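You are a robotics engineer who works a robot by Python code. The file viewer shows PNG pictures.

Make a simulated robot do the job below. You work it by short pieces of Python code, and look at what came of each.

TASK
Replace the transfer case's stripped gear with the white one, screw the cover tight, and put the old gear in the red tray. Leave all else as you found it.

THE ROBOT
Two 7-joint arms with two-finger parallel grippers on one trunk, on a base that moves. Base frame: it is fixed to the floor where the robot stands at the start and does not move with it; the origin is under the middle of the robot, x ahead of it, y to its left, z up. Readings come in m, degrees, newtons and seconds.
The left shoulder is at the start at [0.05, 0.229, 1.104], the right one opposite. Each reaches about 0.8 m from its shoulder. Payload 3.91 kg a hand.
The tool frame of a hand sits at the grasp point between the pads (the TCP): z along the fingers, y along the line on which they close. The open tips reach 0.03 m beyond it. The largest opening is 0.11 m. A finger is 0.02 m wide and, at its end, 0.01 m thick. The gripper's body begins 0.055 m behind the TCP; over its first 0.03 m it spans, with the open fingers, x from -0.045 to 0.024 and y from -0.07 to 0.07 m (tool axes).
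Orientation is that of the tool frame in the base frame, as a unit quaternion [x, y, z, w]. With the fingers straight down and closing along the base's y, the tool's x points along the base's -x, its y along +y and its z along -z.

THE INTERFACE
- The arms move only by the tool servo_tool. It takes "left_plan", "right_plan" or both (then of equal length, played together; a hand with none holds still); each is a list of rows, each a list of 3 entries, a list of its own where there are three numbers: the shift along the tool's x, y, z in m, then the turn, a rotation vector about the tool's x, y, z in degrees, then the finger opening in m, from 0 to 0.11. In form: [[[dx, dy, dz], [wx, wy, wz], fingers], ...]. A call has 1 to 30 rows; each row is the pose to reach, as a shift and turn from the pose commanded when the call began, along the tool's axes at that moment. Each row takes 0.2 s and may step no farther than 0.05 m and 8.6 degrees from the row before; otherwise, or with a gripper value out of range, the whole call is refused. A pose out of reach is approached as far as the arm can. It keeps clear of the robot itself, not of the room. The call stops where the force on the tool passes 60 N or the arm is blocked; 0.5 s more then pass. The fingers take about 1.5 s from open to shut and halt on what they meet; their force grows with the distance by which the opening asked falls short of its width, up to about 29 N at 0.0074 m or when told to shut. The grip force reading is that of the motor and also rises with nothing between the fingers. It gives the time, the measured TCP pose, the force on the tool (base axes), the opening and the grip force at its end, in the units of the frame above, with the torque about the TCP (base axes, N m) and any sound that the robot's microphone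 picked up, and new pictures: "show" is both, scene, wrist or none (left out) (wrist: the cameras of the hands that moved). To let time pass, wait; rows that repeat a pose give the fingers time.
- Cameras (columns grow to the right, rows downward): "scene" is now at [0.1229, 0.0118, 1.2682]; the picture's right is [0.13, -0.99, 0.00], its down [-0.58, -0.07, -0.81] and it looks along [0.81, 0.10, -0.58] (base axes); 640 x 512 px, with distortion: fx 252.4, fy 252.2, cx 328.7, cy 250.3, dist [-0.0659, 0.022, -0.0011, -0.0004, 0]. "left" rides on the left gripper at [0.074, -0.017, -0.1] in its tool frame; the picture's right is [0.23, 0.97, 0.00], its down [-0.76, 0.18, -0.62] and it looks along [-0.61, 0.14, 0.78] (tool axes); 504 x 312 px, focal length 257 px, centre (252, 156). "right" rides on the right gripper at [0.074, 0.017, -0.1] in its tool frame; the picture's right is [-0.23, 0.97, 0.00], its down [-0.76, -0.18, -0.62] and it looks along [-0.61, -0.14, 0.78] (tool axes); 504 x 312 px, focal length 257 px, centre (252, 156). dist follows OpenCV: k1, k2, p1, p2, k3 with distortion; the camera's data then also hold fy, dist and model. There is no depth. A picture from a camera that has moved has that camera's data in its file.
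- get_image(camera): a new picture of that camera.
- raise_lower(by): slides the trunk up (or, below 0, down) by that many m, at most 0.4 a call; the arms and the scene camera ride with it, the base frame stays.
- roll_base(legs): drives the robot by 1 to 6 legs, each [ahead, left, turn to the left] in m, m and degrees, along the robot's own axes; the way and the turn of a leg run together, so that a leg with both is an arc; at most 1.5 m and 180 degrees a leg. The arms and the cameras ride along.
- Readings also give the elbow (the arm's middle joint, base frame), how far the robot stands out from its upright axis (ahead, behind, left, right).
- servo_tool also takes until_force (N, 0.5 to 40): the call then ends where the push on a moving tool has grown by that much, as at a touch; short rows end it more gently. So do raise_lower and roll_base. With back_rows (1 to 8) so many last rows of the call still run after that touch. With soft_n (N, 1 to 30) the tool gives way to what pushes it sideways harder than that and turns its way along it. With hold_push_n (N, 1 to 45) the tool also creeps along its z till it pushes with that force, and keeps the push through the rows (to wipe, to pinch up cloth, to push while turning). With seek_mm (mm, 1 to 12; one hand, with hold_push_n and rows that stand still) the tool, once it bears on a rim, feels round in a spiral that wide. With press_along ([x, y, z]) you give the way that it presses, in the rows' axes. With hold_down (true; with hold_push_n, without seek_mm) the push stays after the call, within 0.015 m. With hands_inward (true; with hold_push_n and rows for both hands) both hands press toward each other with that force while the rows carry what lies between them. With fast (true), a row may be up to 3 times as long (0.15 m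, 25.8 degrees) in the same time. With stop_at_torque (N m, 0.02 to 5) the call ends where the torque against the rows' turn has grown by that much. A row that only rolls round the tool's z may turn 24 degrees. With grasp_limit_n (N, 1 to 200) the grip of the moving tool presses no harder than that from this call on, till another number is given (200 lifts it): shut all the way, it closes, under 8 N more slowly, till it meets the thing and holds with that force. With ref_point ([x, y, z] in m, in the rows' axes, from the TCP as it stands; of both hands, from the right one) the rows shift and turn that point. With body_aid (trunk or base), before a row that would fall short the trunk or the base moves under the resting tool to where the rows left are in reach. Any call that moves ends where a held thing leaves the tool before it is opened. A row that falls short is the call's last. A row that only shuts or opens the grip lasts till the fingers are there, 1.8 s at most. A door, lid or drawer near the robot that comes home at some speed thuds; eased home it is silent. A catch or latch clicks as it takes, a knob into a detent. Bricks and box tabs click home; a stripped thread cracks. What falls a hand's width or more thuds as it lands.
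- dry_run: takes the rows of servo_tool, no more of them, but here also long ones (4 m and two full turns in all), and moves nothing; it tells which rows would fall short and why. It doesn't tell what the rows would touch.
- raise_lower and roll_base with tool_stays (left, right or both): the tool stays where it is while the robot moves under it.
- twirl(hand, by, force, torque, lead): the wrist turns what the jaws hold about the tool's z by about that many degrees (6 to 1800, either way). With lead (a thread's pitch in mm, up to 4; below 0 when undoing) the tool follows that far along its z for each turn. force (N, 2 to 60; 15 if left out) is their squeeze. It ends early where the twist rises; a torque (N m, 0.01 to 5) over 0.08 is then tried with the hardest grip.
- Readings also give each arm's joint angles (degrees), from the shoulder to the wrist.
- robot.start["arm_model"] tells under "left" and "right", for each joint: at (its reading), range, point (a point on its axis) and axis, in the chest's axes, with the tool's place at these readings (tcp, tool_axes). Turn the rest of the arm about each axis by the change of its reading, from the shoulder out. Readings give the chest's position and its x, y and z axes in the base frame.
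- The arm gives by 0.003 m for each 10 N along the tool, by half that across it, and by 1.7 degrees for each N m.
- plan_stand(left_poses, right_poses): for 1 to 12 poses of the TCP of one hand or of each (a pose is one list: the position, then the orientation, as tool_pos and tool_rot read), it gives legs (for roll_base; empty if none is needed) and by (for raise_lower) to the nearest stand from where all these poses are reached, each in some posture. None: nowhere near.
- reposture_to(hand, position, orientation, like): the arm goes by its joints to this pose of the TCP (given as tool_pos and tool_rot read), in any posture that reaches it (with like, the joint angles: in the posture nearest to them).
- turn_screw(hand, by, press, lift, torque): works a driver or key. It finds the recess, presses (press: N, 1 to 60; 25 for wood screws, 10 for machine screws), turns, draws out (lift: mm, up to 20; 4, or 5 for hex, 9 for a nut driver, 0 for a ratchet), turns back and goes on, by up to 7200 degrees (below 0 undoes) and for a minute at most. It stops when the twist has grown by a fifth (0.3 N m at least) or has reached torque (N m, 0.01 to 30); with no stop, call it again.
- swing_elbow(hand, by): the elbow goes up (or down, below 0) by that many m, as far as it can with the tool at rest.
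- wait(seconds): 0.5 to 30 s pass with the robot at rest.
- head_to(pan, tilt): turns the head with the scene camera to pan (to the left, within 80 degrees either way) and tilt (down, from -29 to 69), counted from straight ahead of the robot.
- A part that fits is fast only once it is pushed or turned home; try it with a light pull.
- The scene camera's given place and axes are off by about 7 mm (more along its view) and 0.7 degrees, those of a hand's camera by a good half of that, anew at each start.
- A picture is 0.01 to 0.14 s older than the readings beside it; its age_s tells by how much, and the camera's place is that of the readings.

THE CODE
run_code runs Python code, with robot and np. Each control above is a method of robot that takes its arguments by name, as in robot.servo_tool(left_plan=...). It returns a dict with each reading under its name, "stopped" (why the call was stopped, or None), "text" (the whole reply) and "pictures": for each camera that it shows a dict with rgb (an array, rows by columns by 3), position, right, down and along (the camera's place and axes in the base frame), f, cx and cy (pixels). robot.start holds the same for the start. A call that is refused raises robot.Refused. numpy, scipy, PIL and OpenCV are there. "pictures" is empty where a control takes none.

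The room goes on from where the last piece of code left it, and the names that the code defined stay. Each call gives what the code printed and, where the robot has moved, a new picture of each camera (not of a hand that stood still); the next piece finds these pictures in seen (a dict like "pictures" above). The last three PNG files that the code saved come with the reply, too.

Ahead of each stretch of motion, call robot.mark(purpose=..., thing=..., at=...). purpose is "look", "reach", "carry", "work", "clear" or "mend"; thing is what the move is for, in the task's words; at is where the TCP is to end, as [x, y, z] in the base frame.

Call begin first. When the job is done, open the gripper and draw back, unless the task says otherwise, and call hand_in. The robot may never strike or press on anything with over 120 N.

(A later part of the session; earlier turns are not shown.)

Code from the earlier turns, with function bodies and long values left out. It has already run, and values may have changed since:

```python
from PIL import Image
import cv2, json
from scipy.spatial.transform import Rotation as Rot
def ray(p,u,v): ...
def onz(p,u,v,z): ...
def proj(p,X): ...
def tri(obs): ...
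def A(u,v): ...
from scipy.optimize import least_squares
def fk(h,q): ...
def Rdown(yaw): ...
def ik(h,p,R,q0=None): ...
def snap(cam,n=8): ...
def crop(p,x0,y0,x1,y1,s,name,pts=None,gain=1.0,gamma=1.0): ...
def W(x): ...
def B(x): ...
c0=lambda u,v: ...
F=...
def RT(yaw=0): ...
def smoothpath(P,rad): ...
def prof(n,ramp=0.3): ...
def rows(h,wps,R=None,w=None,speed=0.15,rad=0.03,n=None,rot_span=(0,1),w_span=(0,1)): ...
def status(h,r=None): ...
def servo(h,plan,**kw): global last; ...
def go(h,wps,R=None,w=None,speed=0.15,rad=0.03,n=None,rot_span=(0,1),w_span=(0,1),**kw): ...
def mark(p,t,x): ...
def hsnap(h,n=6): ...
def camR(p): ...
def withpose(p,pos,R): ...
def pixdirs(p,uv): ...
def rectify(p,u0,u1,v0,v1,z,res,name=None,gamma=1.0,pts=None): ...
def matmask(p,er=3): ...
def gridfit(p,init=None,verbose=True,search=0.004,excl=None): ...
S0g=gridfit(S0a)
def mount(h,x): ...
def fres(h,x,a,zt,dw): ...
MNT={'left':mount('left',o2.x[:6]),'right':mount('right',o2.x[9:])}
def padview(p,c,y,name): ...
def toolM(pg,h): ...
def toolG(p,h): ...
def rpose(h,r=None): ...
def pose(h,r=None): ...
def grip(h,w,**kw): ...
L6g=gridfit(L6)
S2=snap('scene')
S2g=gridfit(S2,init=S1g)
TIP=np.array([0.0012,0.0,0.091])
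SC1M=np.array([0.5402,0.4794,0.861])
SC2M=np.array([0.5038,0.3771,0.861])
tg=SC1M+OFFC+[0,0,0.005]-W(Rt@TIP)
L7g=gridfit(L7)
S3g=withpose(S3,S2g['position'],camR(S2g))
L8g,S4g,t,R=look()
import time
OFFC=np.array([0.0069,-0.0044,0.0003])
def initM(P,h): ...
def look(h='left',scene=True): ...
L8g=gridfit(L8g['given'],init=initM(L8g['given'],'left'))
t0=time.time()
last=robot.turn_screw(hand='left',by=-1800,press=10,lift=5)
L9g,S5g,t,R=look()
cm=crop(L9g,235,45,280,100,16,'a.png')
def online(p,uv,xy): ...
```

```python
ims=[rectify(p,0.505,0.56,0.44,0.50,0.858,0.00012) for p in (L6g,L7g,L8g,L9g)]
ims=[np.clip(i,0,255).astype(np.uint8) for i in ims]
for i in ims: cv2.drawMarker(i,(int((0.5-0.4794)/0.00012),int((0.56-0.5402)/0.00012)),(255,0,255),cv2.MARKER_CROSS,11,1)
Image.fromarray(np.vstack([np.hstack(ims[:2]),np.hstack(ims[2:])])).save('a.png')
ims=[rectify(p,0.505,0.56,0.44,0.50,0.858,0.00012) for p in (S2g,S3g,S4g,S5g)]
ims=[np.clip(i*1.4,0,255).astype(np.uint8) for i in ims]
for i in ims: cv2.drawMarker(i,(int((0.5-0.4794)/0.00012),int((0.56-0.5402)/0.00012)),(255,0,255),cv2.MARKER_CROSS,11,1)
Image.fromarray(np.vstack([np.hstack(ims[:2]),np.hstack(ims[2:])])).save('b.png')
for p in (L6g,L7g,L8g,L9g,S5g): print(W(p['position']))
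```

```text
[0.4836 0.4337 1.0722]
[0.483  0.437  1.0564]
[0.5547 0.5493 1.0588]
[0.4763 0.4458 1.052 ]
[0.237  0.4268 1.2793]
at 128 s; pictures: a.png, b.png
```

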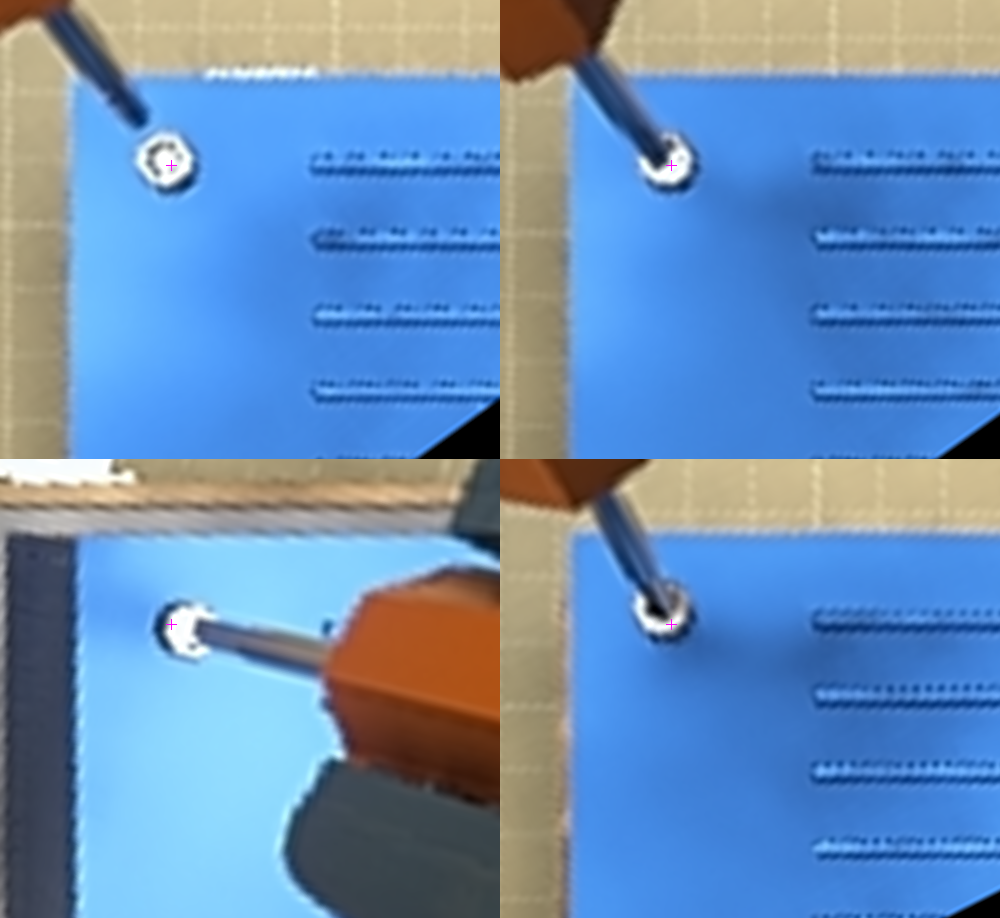

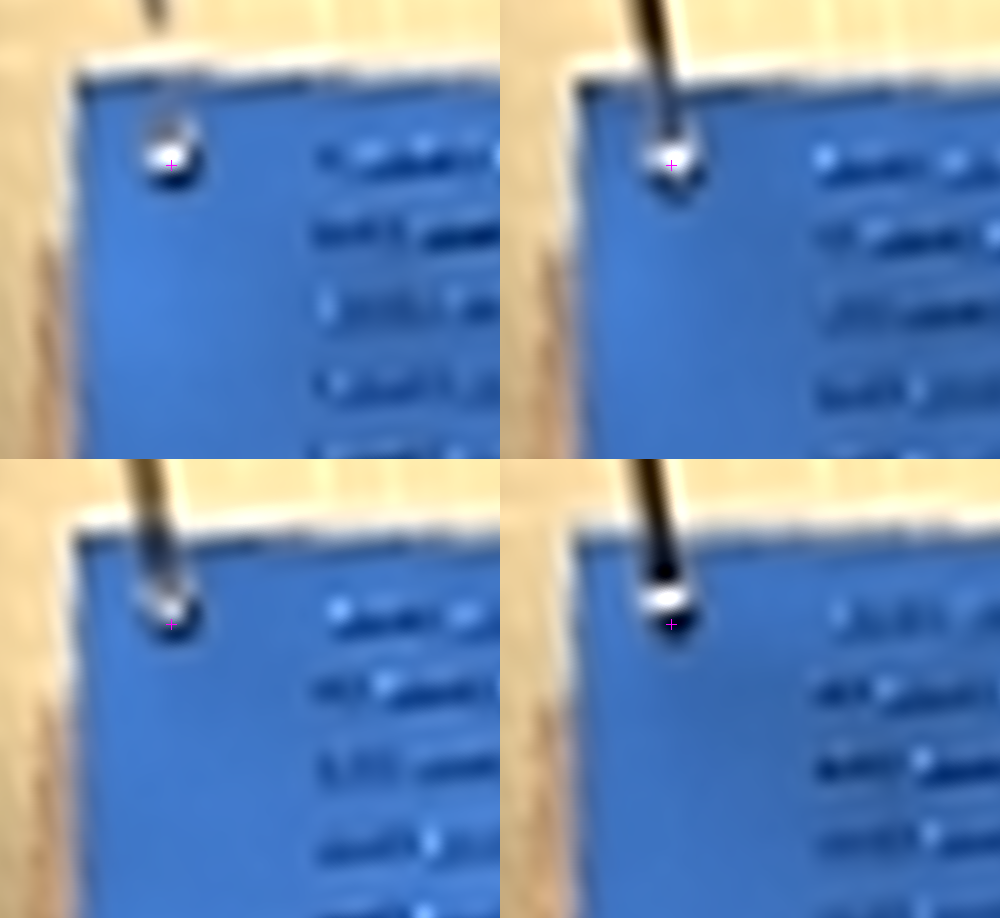

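```python
TIP=np.array([0.0012,0.0,0.0897])
mark('work','rear-left cover screw',W(pose('left')[0]))
pl=[[[0,0,0],[0,0,-6.0*(i+1)],0.0] for i in range(15)]
r=servo('left',pl,ref_point=TIP.tolist(),hold_push_n=4,stop_at_torque=0.15);print(r['text'].split('head pan')[1])
L10g,S6g,t,R=look();print('tip',W(t+R@TIP))
crop(np.hstack([L9g['rgb'][55:205,220:300],L10g['rgb'][55:205,220:300]]),0,0,160,150,6,'a.png',gamma=0.7)
```

```text
left t 129.1 W [0.5491 0.4748 0.9523] zaxis [ 0.0186  0.0074 -0.9998] yaw 26.39 F [ 1.6  0.2 -0.1] T [ 0.01 -0.02 -0.03] w 0.0188 g 28.9 q [85.6, 25.7, -79.2, 102.3, -93.2, 99.6, -77.8] stop stopped in row 4 (left hand): the torque grew by the amount asked; the commanded pose is now the measured one []
, tilt: [7.2, 35.6]
stopped in row 4 (left hand): the torque grew by the amount asked; the commanded pose is now the measured one
cor 0.79 n 42120 tool M [0.5414 0.4805 0.9522] [ 0.0167  0.0039 -0.9999] given [0.5483 0.4751 0.9523] [ 0.0177  0.007  -0.9998] off [ 0.0069 -0.0054  0.0001]
tip [0.5418 0.4803 0.8625]
at 129 s; pictures: scene, left, a.png
```

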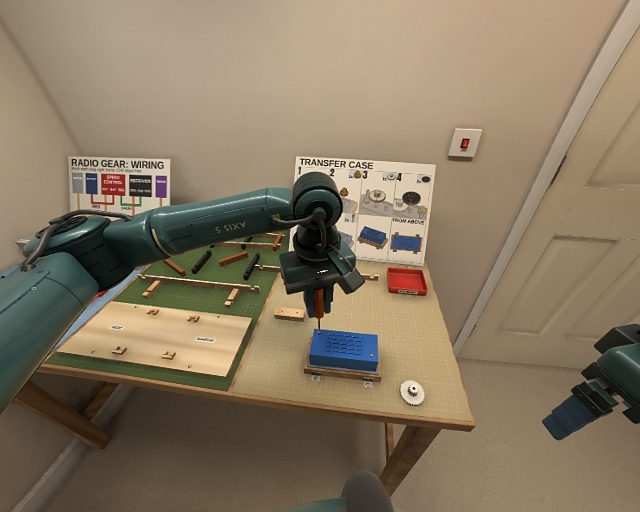

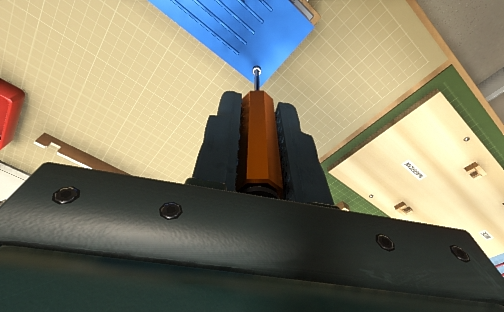

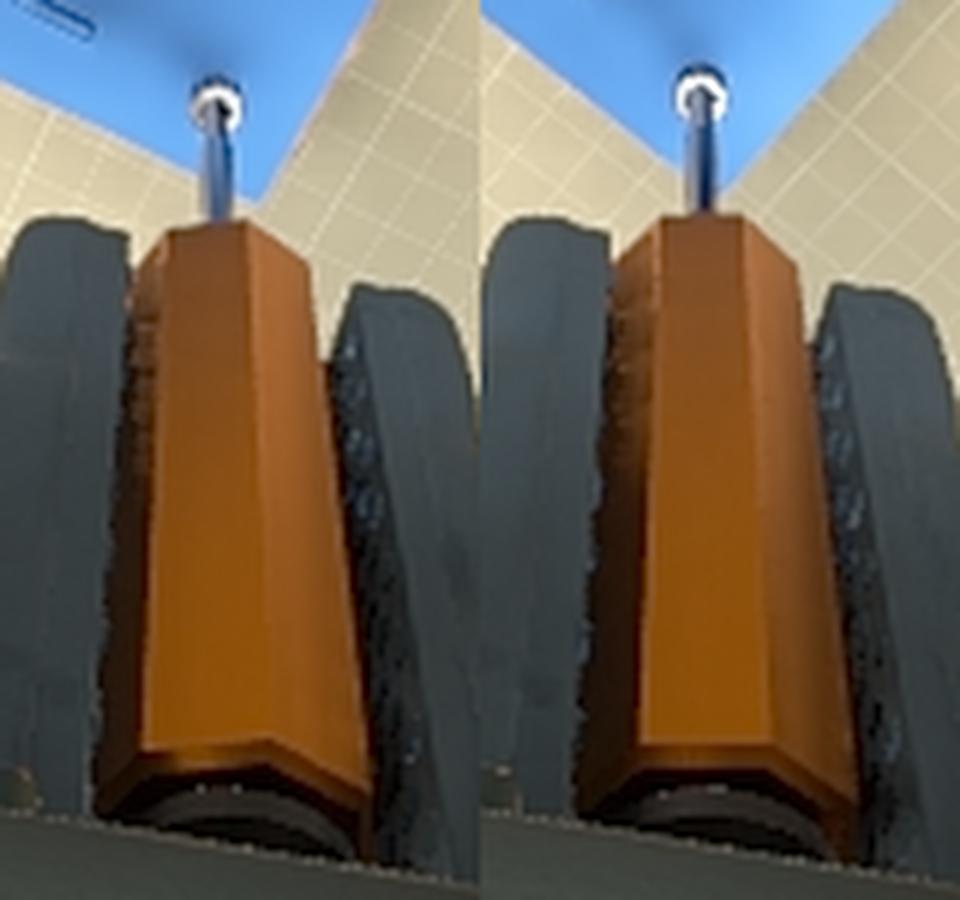

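```python
c7=crop(L7g,230,85,290,200,10,'a.png',gamma=0.6);c10=crop(L10g,230,85,290,200,10,'b.png',gamma=0.6)
crop(np.hstack([L7g['rgb'][60:85,243:268],L9g['rgb'][60:85,243:268],L10g['rgb'][60:85,243:268]]),0,0,75,25,18,'c.png')
```

```text
at 129 s; pictures: a.png, b.png, c.png
```

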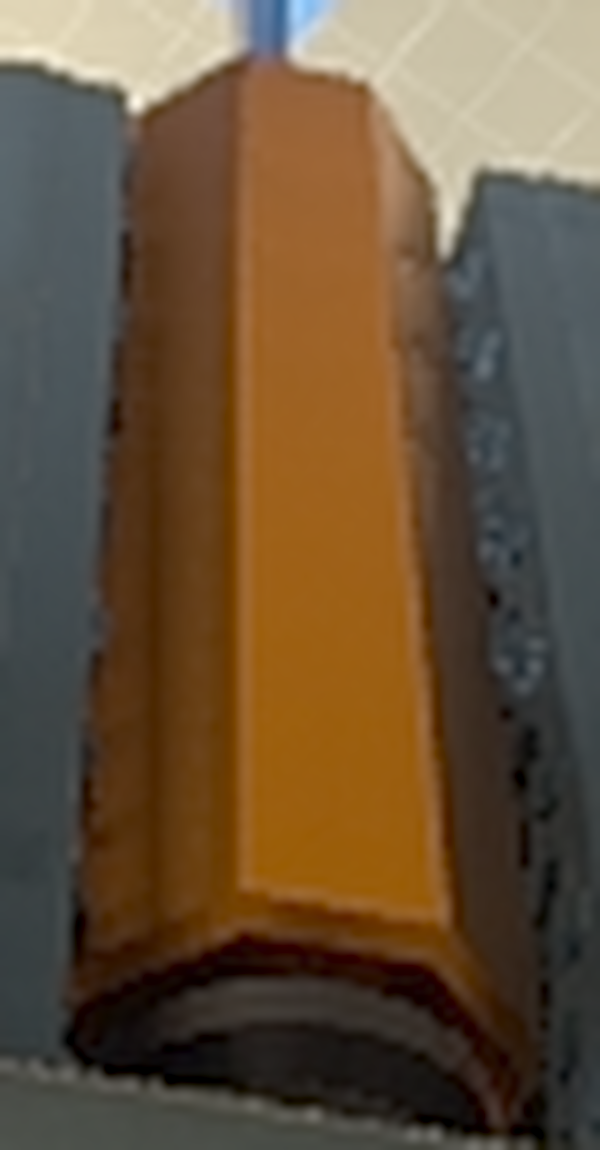

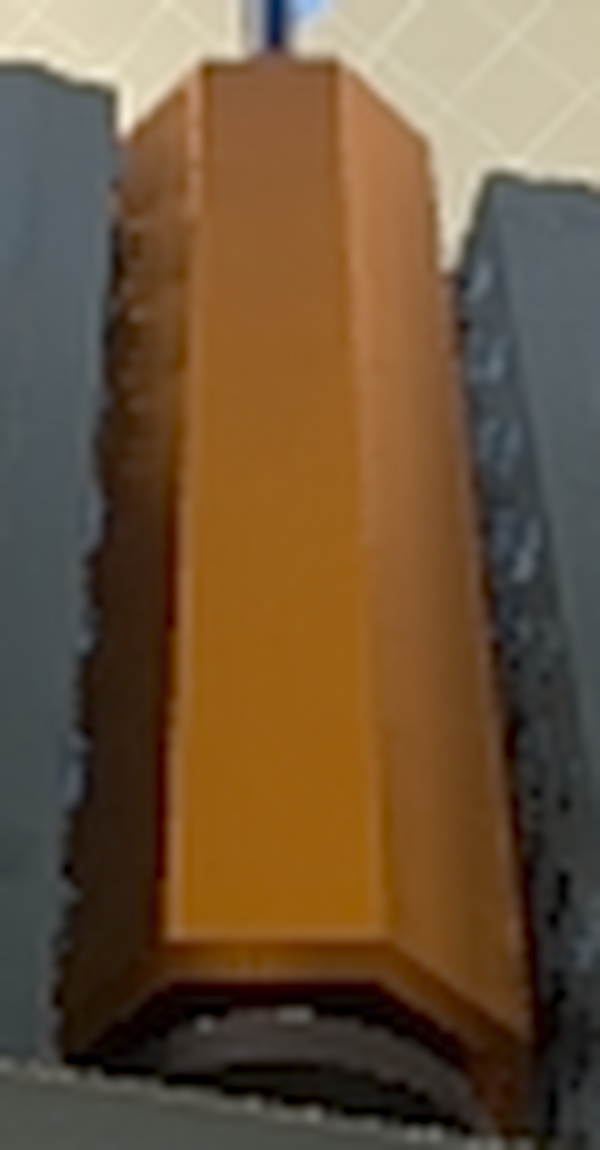

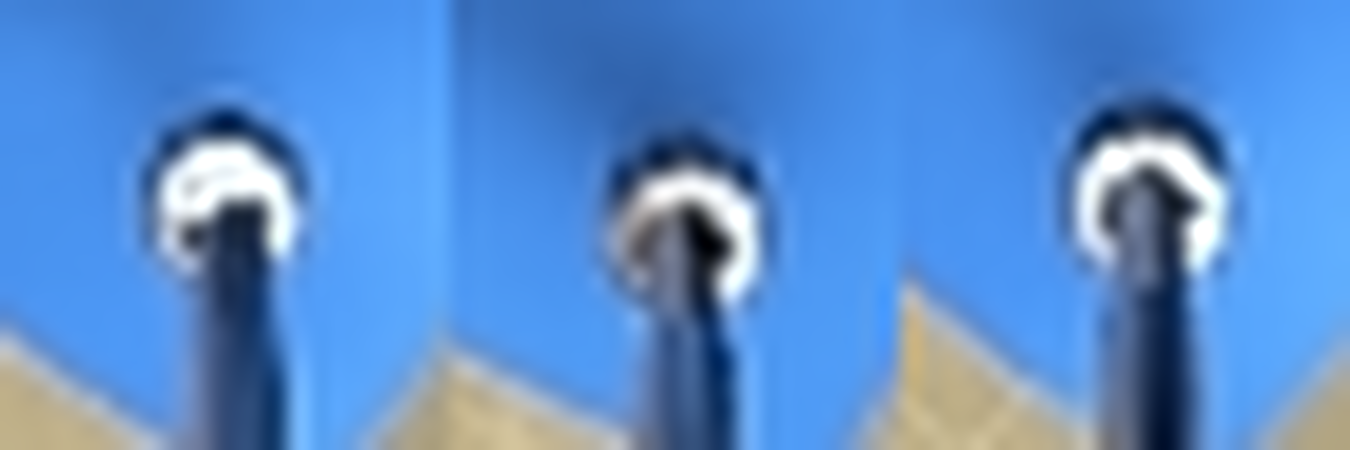

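```python
def hpts(x,r,Lh):
    R=Rot.from_euler('xy',x[3:5],degrees=True).as_matrix();a=np.radians(x[5]+45*np.array([-1.5,-.5,.5,1.5]))
    P=np.vstack([np.c_[r*np.cos(a),r*np.sin(a),np.full(4,z)] for z in (Lh/2,-Lh/2)]);return P@R.T+x[:3]*1e-3,R
o7=np.array([c7(*a) for a in [(135,120),(250,58),(372,90),(435,195),(75,975),(243,890),(447,925),(535,1055)]])
o10=np.array([c10(*a) for a in [(122,145),(203,63),(340,62),(430,140),(60,1040),(163,942),(390,942),(530,1040)]])
def f(x):
    return np.r_[(proj(MNT['left'],hpts(x[:6],x[12]*1e-3,x[13]*1e-3)[0])-o7).ravel(),(proj(MNT['left'],hpts(x[6:12],x[12]*1e-3,x[13]*1e-3)[0])-o10).ravel(),(x[0]-0.5)*2]
o=least_squares(f,[0,0,4,0,0,0,0,0,4,0,0,-17,10.3,72]);print(o.x,o.fun.round(1))
HR,HL=o.x[12]*1e-3,o.x[13]*1e-3
for x in (o.x[:6],o.x[6:12]): print(x[:3]*1e-3+hpts(x,HR,HL)[1]@[0,0,HL/2+0.051])
```

```text
[  0.5      0.1102   2.9269  -0.2568   0.2838   0.7611   0.1751   0.4953   2.9588   0.104    2.147  -15.2878   9.7632  69.8503] [ 0.2  0.2 -0.3  0.2  0.1 -0.  -0.  -0.4 -0.3 -0.6  0.3  0.2 -0.2  0.5  0.3 -0.2 -0.1  0.4  0.4 -0.  -0.1 -0.3  0.  -0.  -1.2  0.5  1.8  0.2 -0.4
 -0.2 -0.4 -0.4  0. ]
[0.0009 0.0005 0.0889]
[0.0034 0.0003 0.0888]
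at 129 s; pictures: none, as the robot has not moved
```

```python
p=W(pose('left')[0]);tg=p+np.r_[(SC1M-W(t))[:2],0]
mark('mend','screwdriver',tg)
pl=rows('left',[tg],RT(26.4+17),0.0,n=5)
servo('left',[[[0,0,0],[0,0,0],0.0]]+pl,grasp_limit_n=4)
L11g,S7g,t,R=look()
c11=crop(L11g,230,55,290,200,8,'a.png',gamma=0.6,pts=proj(MNT['left'],hpts(o.x[:6],HR,HL)[0]))
```

```text
left t 130.9 W [0.5465 0.4733 0.9517] zaxis [-0.0062 -0.0013 -1.    ] yaw 43.59 F [ 0.3  1.  -0.3] T [-0.02  0.02 -0.05] w 0.0185 g 3.0 q [85.1, 25.5, -78.6, 101.6, -92.2, 100.0, -60.9] stop None []
cor 0.82 n 39904 tool M [0.5394 0.4792 0.9523] [-0.0062 -0.0038 -1.    ] given [0.5463 0.474  0.9518] [-0.0068 -0.0008 -1.    ] off [ 0.0069 -0.0052 -0.0005]
at 131 s; pictures: scene, left, a.png
```

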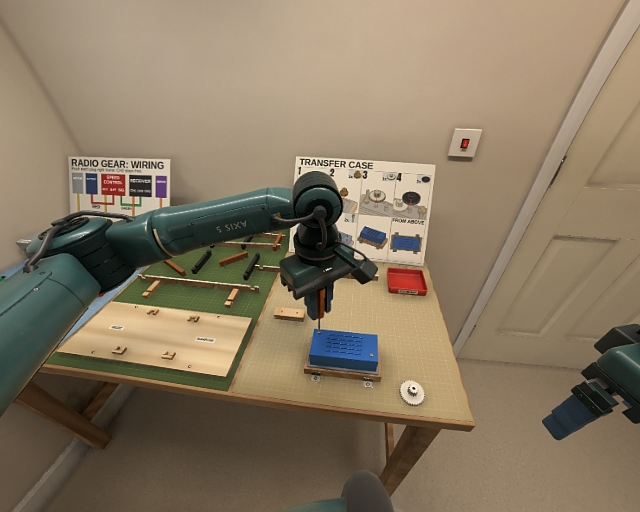

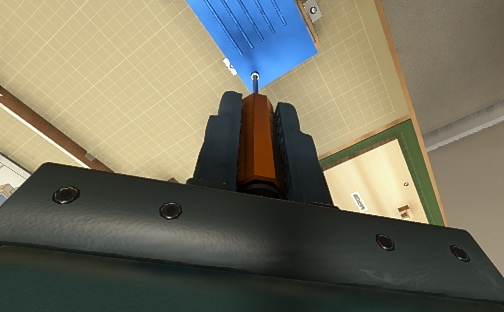

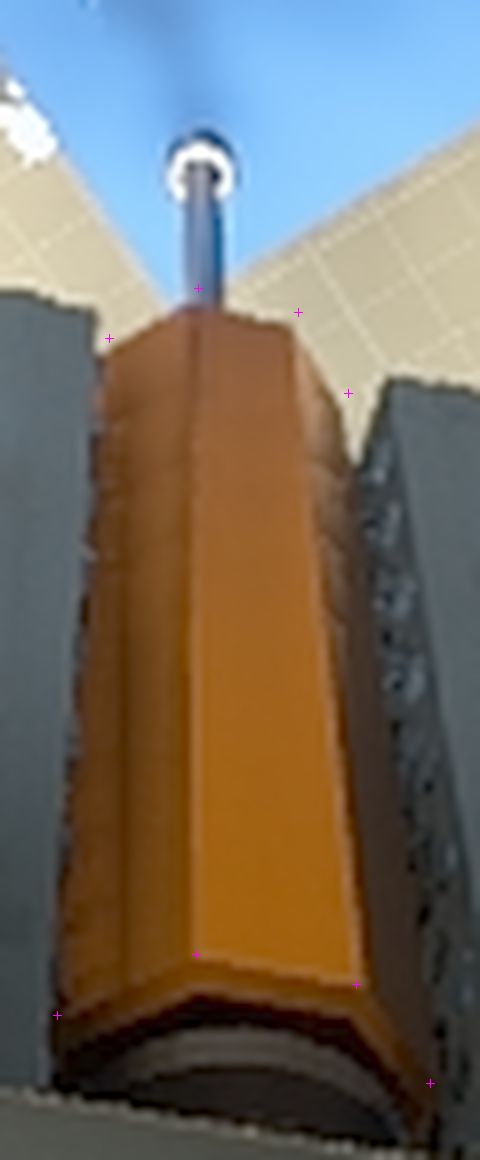

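```python
p=W(pose('left')[0]);tg=p+[0,0,0.02]
mark('clear','rear-left cover screw',tg)
grip('left',0.0,grasp_limit_n=200)
go('left',[tg],None,0.0,speed=0.025,until_force=8)
L12g,S8g,t,R=look()
c12=crop(L12g,230,45,290,200,7,'a.png',gamma=0.6,pts=proj(MNT['left'],hpts(o.x[:6],HR,HL)[0]));cn=crop(S8g,300,300,345,345,18,'b.png');cm=crop(L12g,235,45,280,100,16,'c.png')
```

```text
left t 131.2 W [0.5465 0.4734 0.9517] zaxis [-0.0052 -0.003  -1.    ] yaw 43.59 F [-0.  -0.6 -0.4] T [ 0.02 -0.   -0.04] w 0.0182 g 28.7 q [85.1, 25.5, -78.6, 101.6, -92.2, 100.0, -61.0] stop None []
left t 132.3 W [0.5464 0.473  0.9524] zaxis [-0.0035 -0.002  -1.    ] yaw 43.59 F [ 0.3 -1.1 -0.5] T [-0.03 -0.02 -0.02] w 0.0177 g 28.8 q [85.2, 25.5, -78.6, 101.7, -92.1, 100.0, -60.8] stop stopped in row 3 (left hand): the force on the tool changed by as much as was asked; the commanded pose now lies on the row's line, as far along as the tool got []
cor 0.82 n 39947 tool M [0.5391 0.4791 0.9528] [-0.0058 -0.0045 -1.    ] given [0.5461 0.4741 0.9523] [-0.0044 -0.0008 -1.    ] off [ 0.0071 -0.005  -0.0006]
at 132 s; pictures: scene, a.png, b.png, c.png
```

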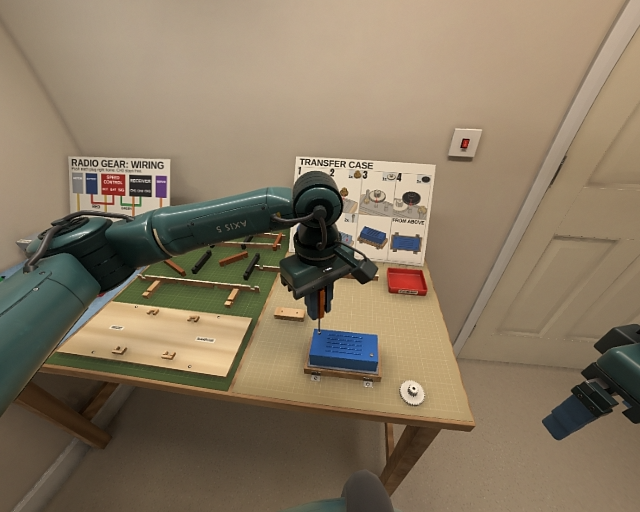

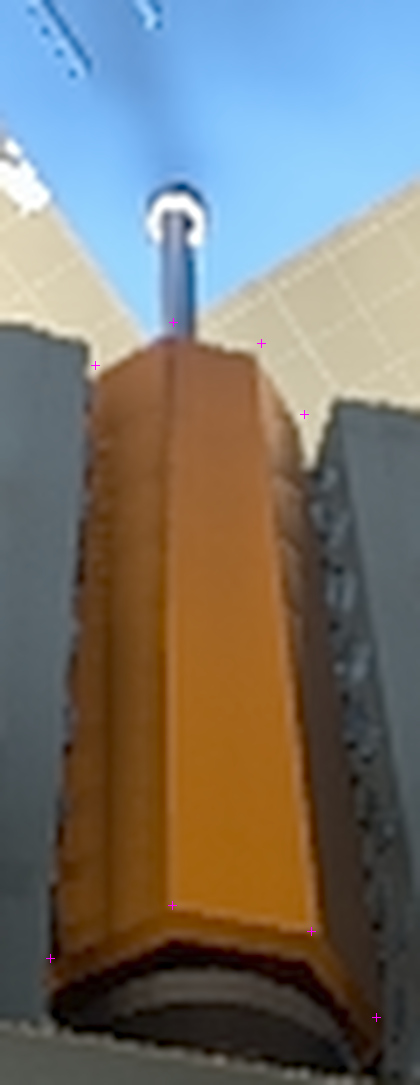

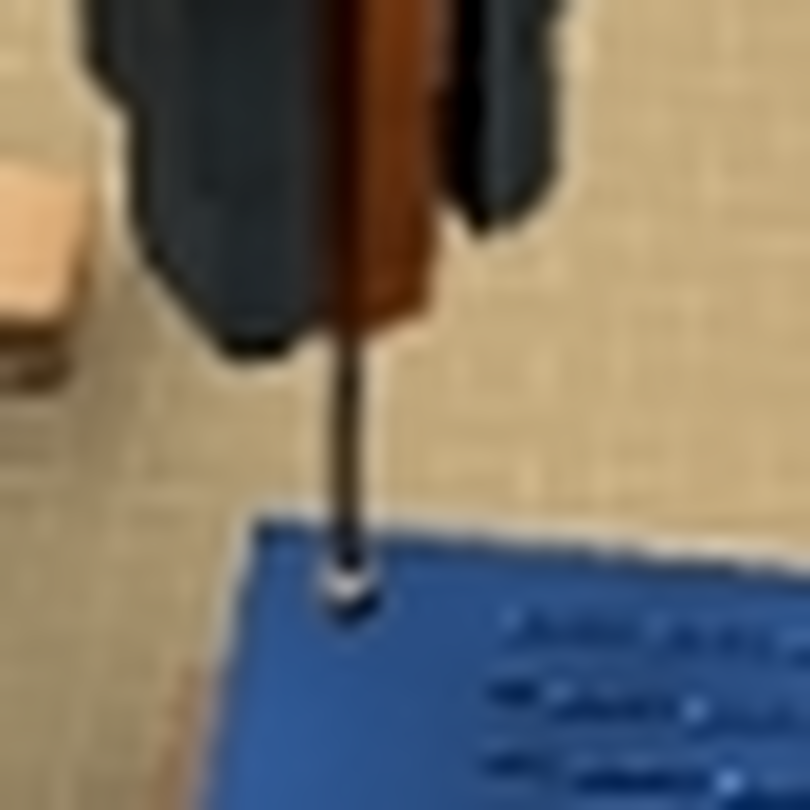

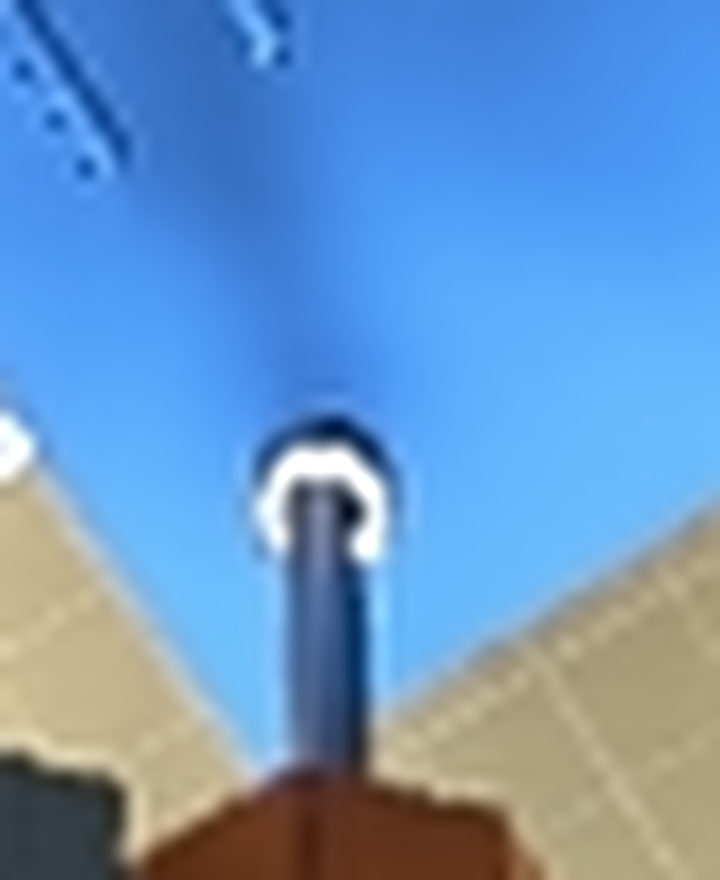

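```python
pl=[[[0,0,0],[0,0,4.0],0.0]]+[[[0,0,-z],[0,0,4.0],0.0] for z in (0.001,0.003,0.006,0.01,0.015,0.02)]
servo('left',pl,until_force=8)
L12g,S8g,t,R=look()
c12=crop(L12g,230,45,290,200,7,'a.png',gamma=0.6,pts=proj(MNT['left'],hpts(o.x[:6],HR,HL)[0]));cn=crop(S8g,300,300,345,345,18,'b.png');cm=crop(L12g,235,45,280,100,16,'c.png')
```

```text
left t 134.3 W [0.5459 0.4741 0.9731] zaxis [-0.0062 -0.0011 -1.    ] yaw 39.58 F [-0.2 -0.3  0.1] T [0.04 0.02 0.01] w 0.0177 g 29.2 q [88.7, 25.5, -79.0, 101.2, -88.9, 100.5, -64.7] stop None []
cor 0.80 n 39357 tool M [0.5391 0.4792 0.9729] [-0.005  -0.0031 -1.    ] given [0.546  0.4737 0.9737] [-0.005 -0.001 -1.   ] off [ 0.0069 -0.0055  0.0008]
at 134 s; pictures: scene, left, a.png, b.png, c.png
```

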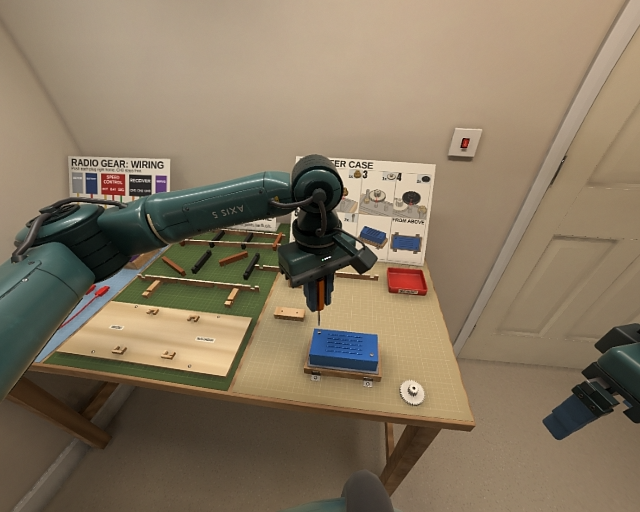

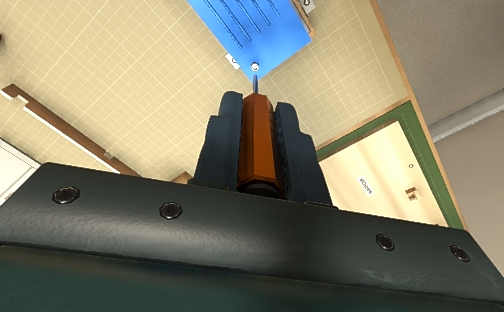

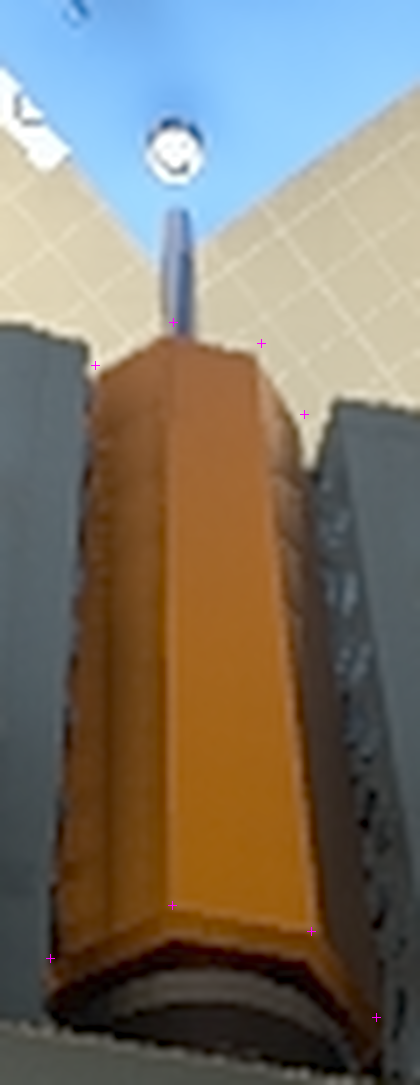

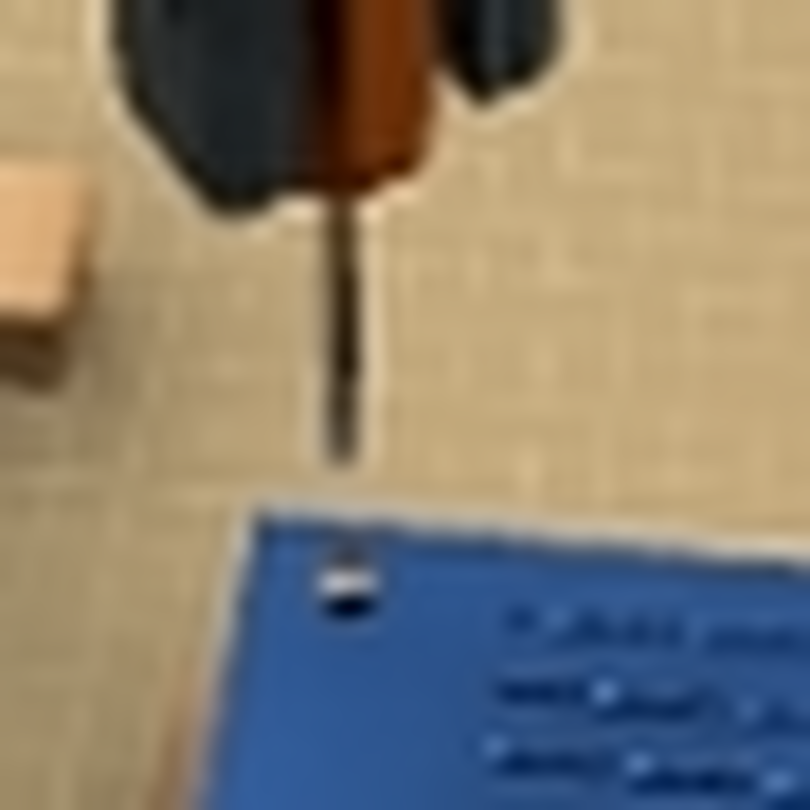

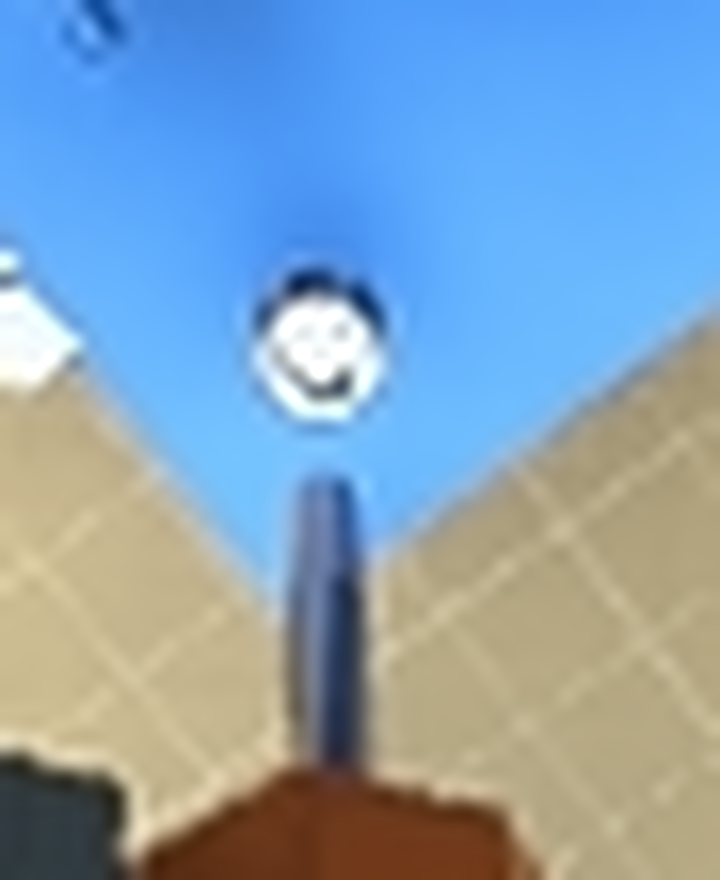

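```python
tip,e=tri([(L12g,*cm(326,495)),(S8g,*cn(343,457))]);print('tip in tool',R.T@(tip-t),e)
print('head1',W(tri([(L12g,*cm(320,360)),(S8g,*cn(347,573))])[0]),online(L12g,cm(320,360),SC1M))
TIP=onz(MNT['left'],*cm(326,495),0.0895);print(TIP)
OFFC=np.array([0.0069,-0.005,0.0])
Rt=RT(-20);tg=SC2M+OFFC+[0,0,0.018]-W(Rt@TIP)
pl=rows('left',[tg],Rt,0.0,speed=0.09);print(robot.dry_run(left_plan=pl)['text'])
mark('reach','front-right cover screw',tg-[0,0,0.013])
servo('left',pl)
L13g,S9g,t,R=look();print('tip',W(t+R@TIP))
cm=crop(L13g,235,45,280,100,16,'a.png');cn=crop(S9g,352,322,397,367,18,'b.png')
```

```text
tip in tool [-0.0004 -0.0002  0.0878] [0.0, 0.0]
head1 [0.5395 0.4792 0.8648] [0.5398 0.4797 0.864 ]
[-0.001  -0.      0.0895]
every row is in reach
left t 136.6 W [0.511  0.3721 0.968 ] zaxis [ 0.0019 -0.004  -1.    ] yaw -19.99 F [-0.2  0.4 -1.7] T [ 0.02 -0.02  0.  ] w 0.0177 g 29.2 q [88.9, 8.9, -80.4, 96.4, -90.2, 99.2, -112.6] stop None []
cor 0.73 n 35413 tool M [0.5036 0.3772 0.9677] [ 0.0008 -0.0059 -1.    ] given [0.5107 0.373  0.9678] [ 0.0026 -0.0051 -1.    ] off [ 0.0071 -0.0042  0.0001]
tip [0.5045 0.3763 0.8782]
at 137 s; pictures: scene, left, a.png, b.png
```

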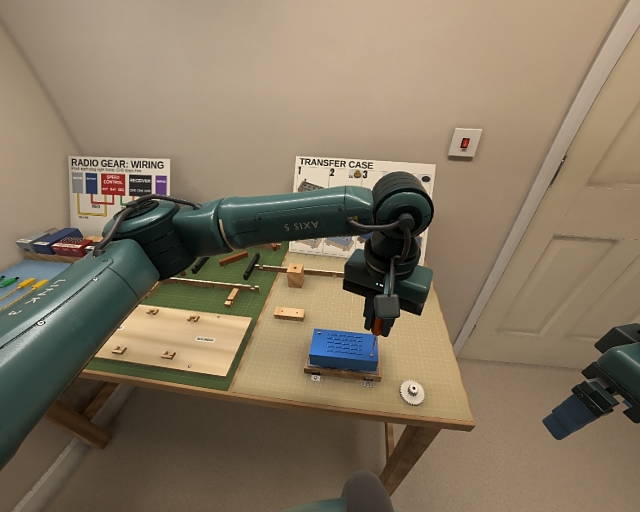

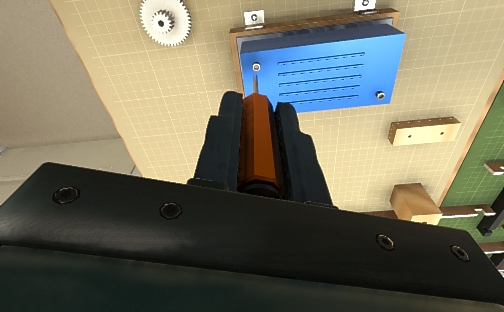

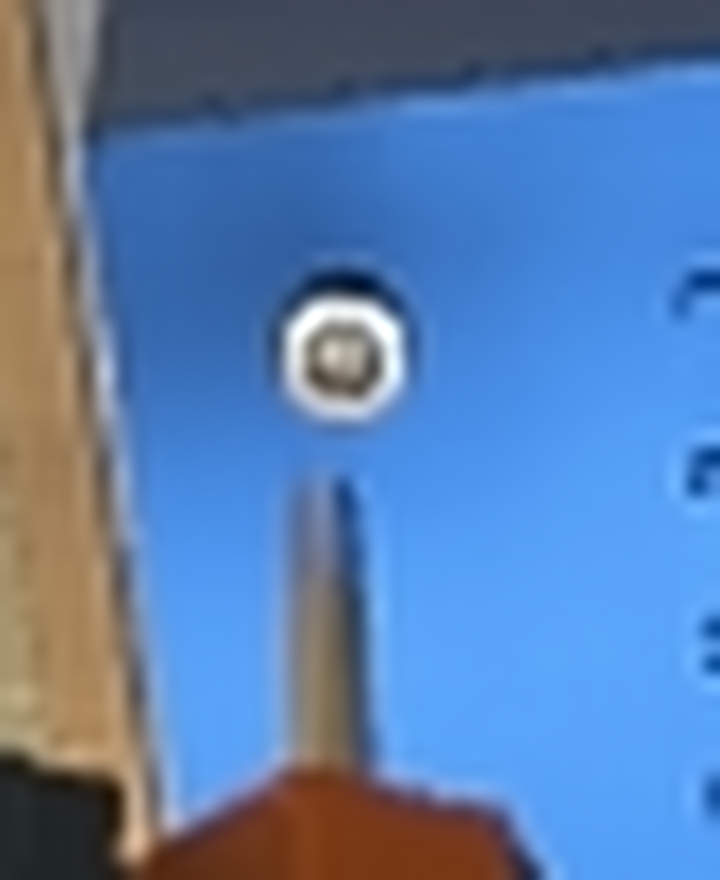

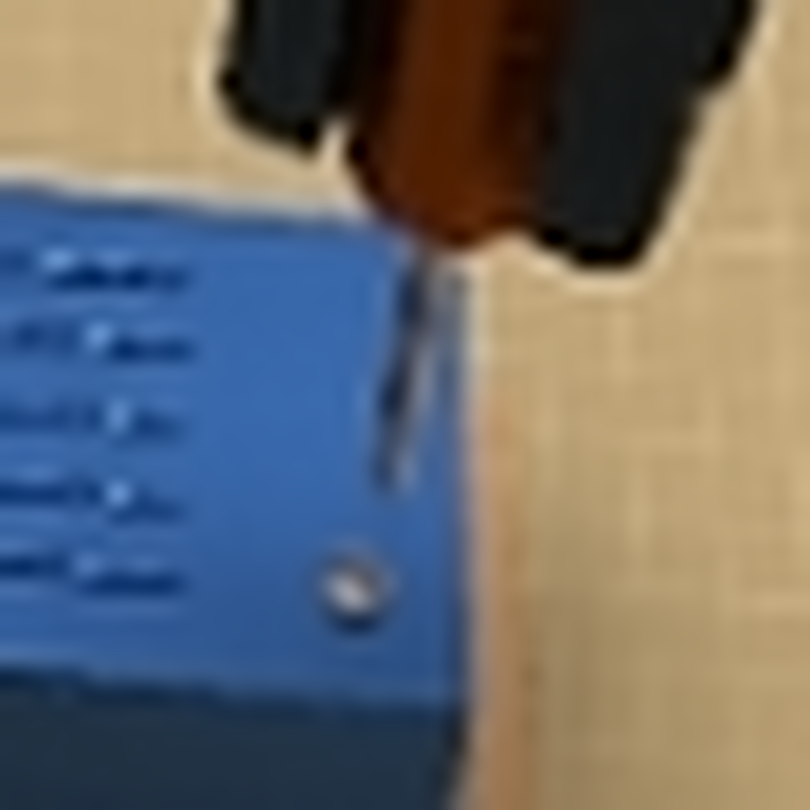

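```python
X,e=tri([(L13g,*cm(343,360)),(S9g,*cn(356,582)),(S0g,*F['scr2'][0])]);print('head2',W(X),e,R.T@(X-t))
X2,e=tri([(L13g,*cm(343,360)),(S9g,*cn(356,582))]);print('head2',W(X2),e)
tip,e=tri([(L13g,*cm(326,495)),(S9g,*cn(390,487))]);print('tip in tool',R.T@(tip-t),e)
co=crop(L13g,360,75,405,115,18,'a.png');cp=crop(L13g,220,0,420,125,6,'b.png');cq=crop(L13g,130,0,200,55,14,'c.png')
```

```text
head2 [0.5041 0.3772 0.8618] [0.0001, 0.0001, 0.0] [-0.0002  0.0008  0.1059]
head2 [0.5041 0.3773 0.8619] [0.0001, 0.0001]
tip in tool [-0.0008 -0.0003  0.0889] [0.0002, 0.0002]
at 137 s; pictures: a.png, b.png, c.png
```

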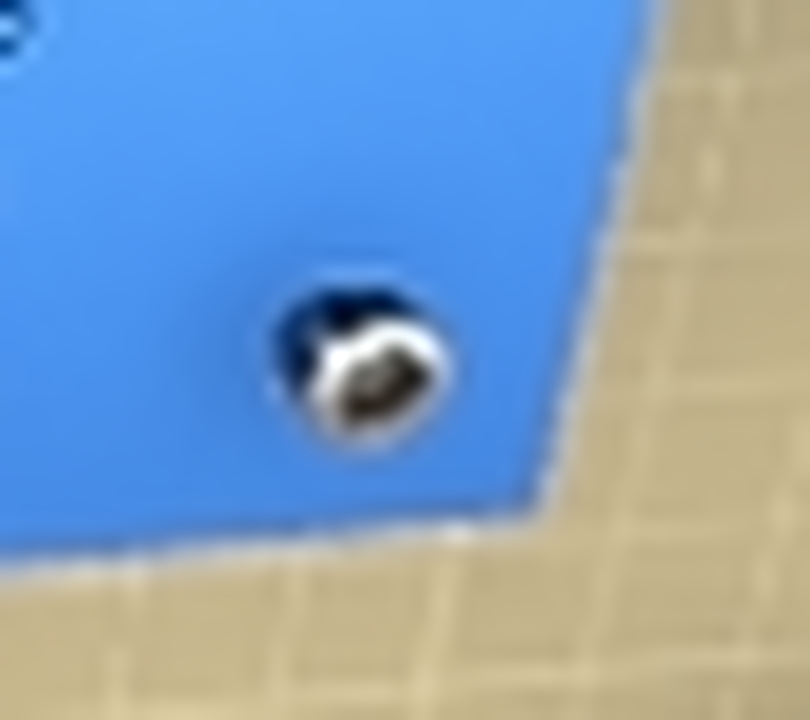

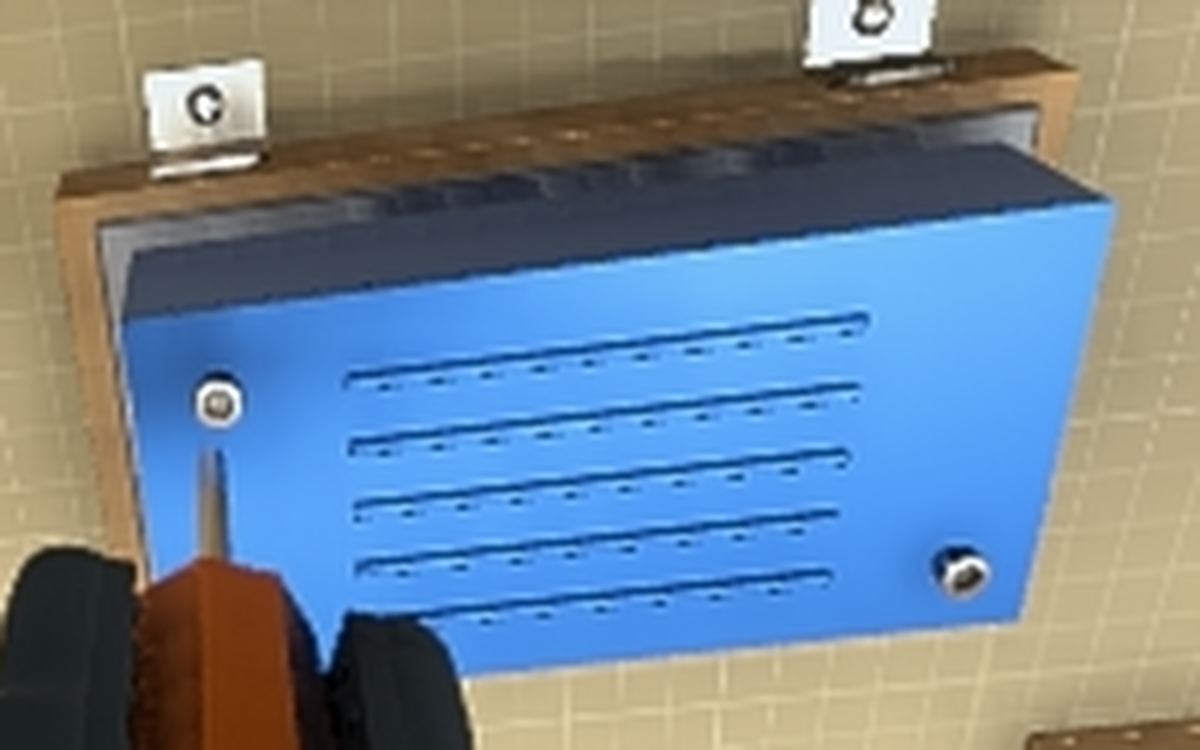

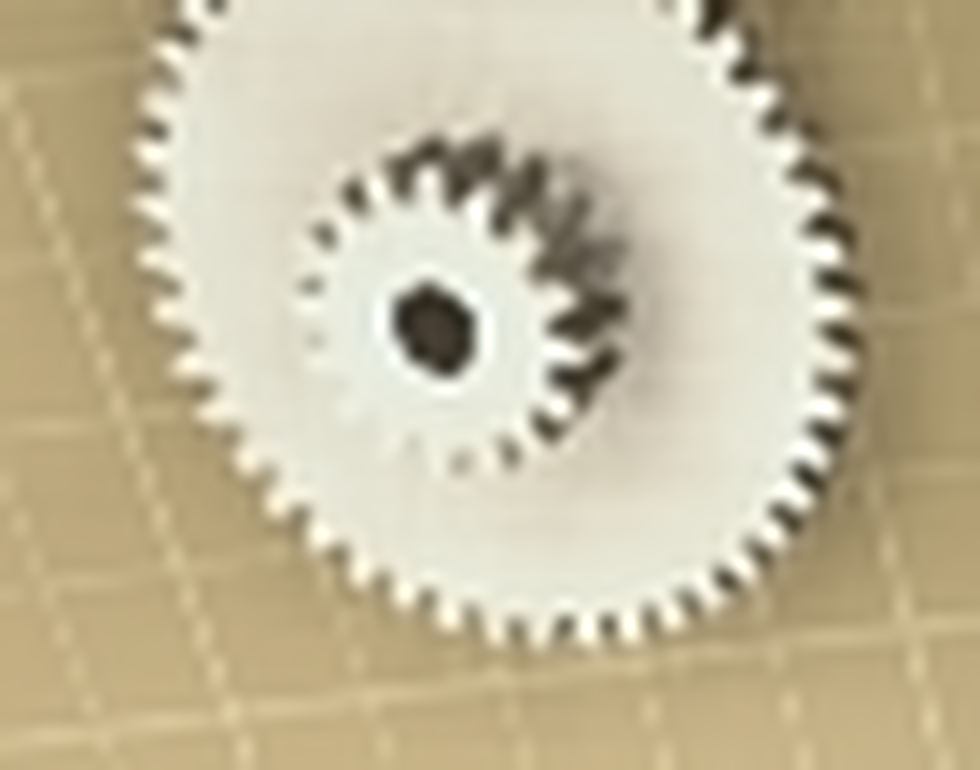

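```python
print('head1',online(L13g,co(381,383),SC1M),W(tri([(L13g,*co(381,383)),(L12g,*cm(320,360))])[0]))
SC2M=np.array([0.5041,0.3772,0.8618]);TIP=np.array([-0.0008,-0.0002,0.089])
tg=SC2M+OFFC+[0,0,0.094]
mark('reach','front-right cover screw',tg)
d=np.array([0.0006,0.0009,0.0115]);servo('left',[[(d*s).tolist(),[0,0,0],0.0] for s in prof(3)])
mark('work','front-right cover screw',tg)
last=robot.turn_screw(hand='left',by=-1200,press=10,lift=5);print(last['text'].split('head pan')[1]);status('left')
L14g,S10g,t,R=look();print('tip',W(t+R@TIP))
cm=crop(L14g,235,45,280,100,16,'a.png');cn=crop(S10g,352,322,397,367,18,'b.png')
```

```text
head1 [0.5399 0.4798 0.8645] [0.5395 0.4794 0.8652]
left t 137.7 W [0.51   0.3734 0.9552] zaxis [ 0.0019 -0.0041 -1.    ] yaw -20.24 F [-0.5  0.2 -0.7] T [-0.01  0.03  0.  ] w 0.0177 g 28.8 q [87.8, 9.4, -81.3, 97.0, -91.3, 98.2, -113.0] stop None []
, tilt: [7.2, 35.6]
turned: -966.0
left t 199.1 W [0.5119 0.373  0.958 ] zaxis [ 0.0142  0.0113 -0.9998] yaw -132.63 F [ 0.9 -0.1 -0.1] T [ 0.04  0.01 -0.01] w 0.0177 g 29.3 q [87.8, 8.6, -80.5, 96.5, -92.0, 99.9, 134.7] stop None []
cor 0.85 n 26354 tool M [0.5035 0.3771 0.9575] [ 0.0132  0.0135 -0.9998] given [0.511  0.373  0.9575] [ 0.0151  0.0115 -0.9998] off [ 0.0075 -0.0042 -0.    ]
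tip [0.504  0.3779 0.8685]
at 199 s; pictures: scene, left, a.png, b.png
```

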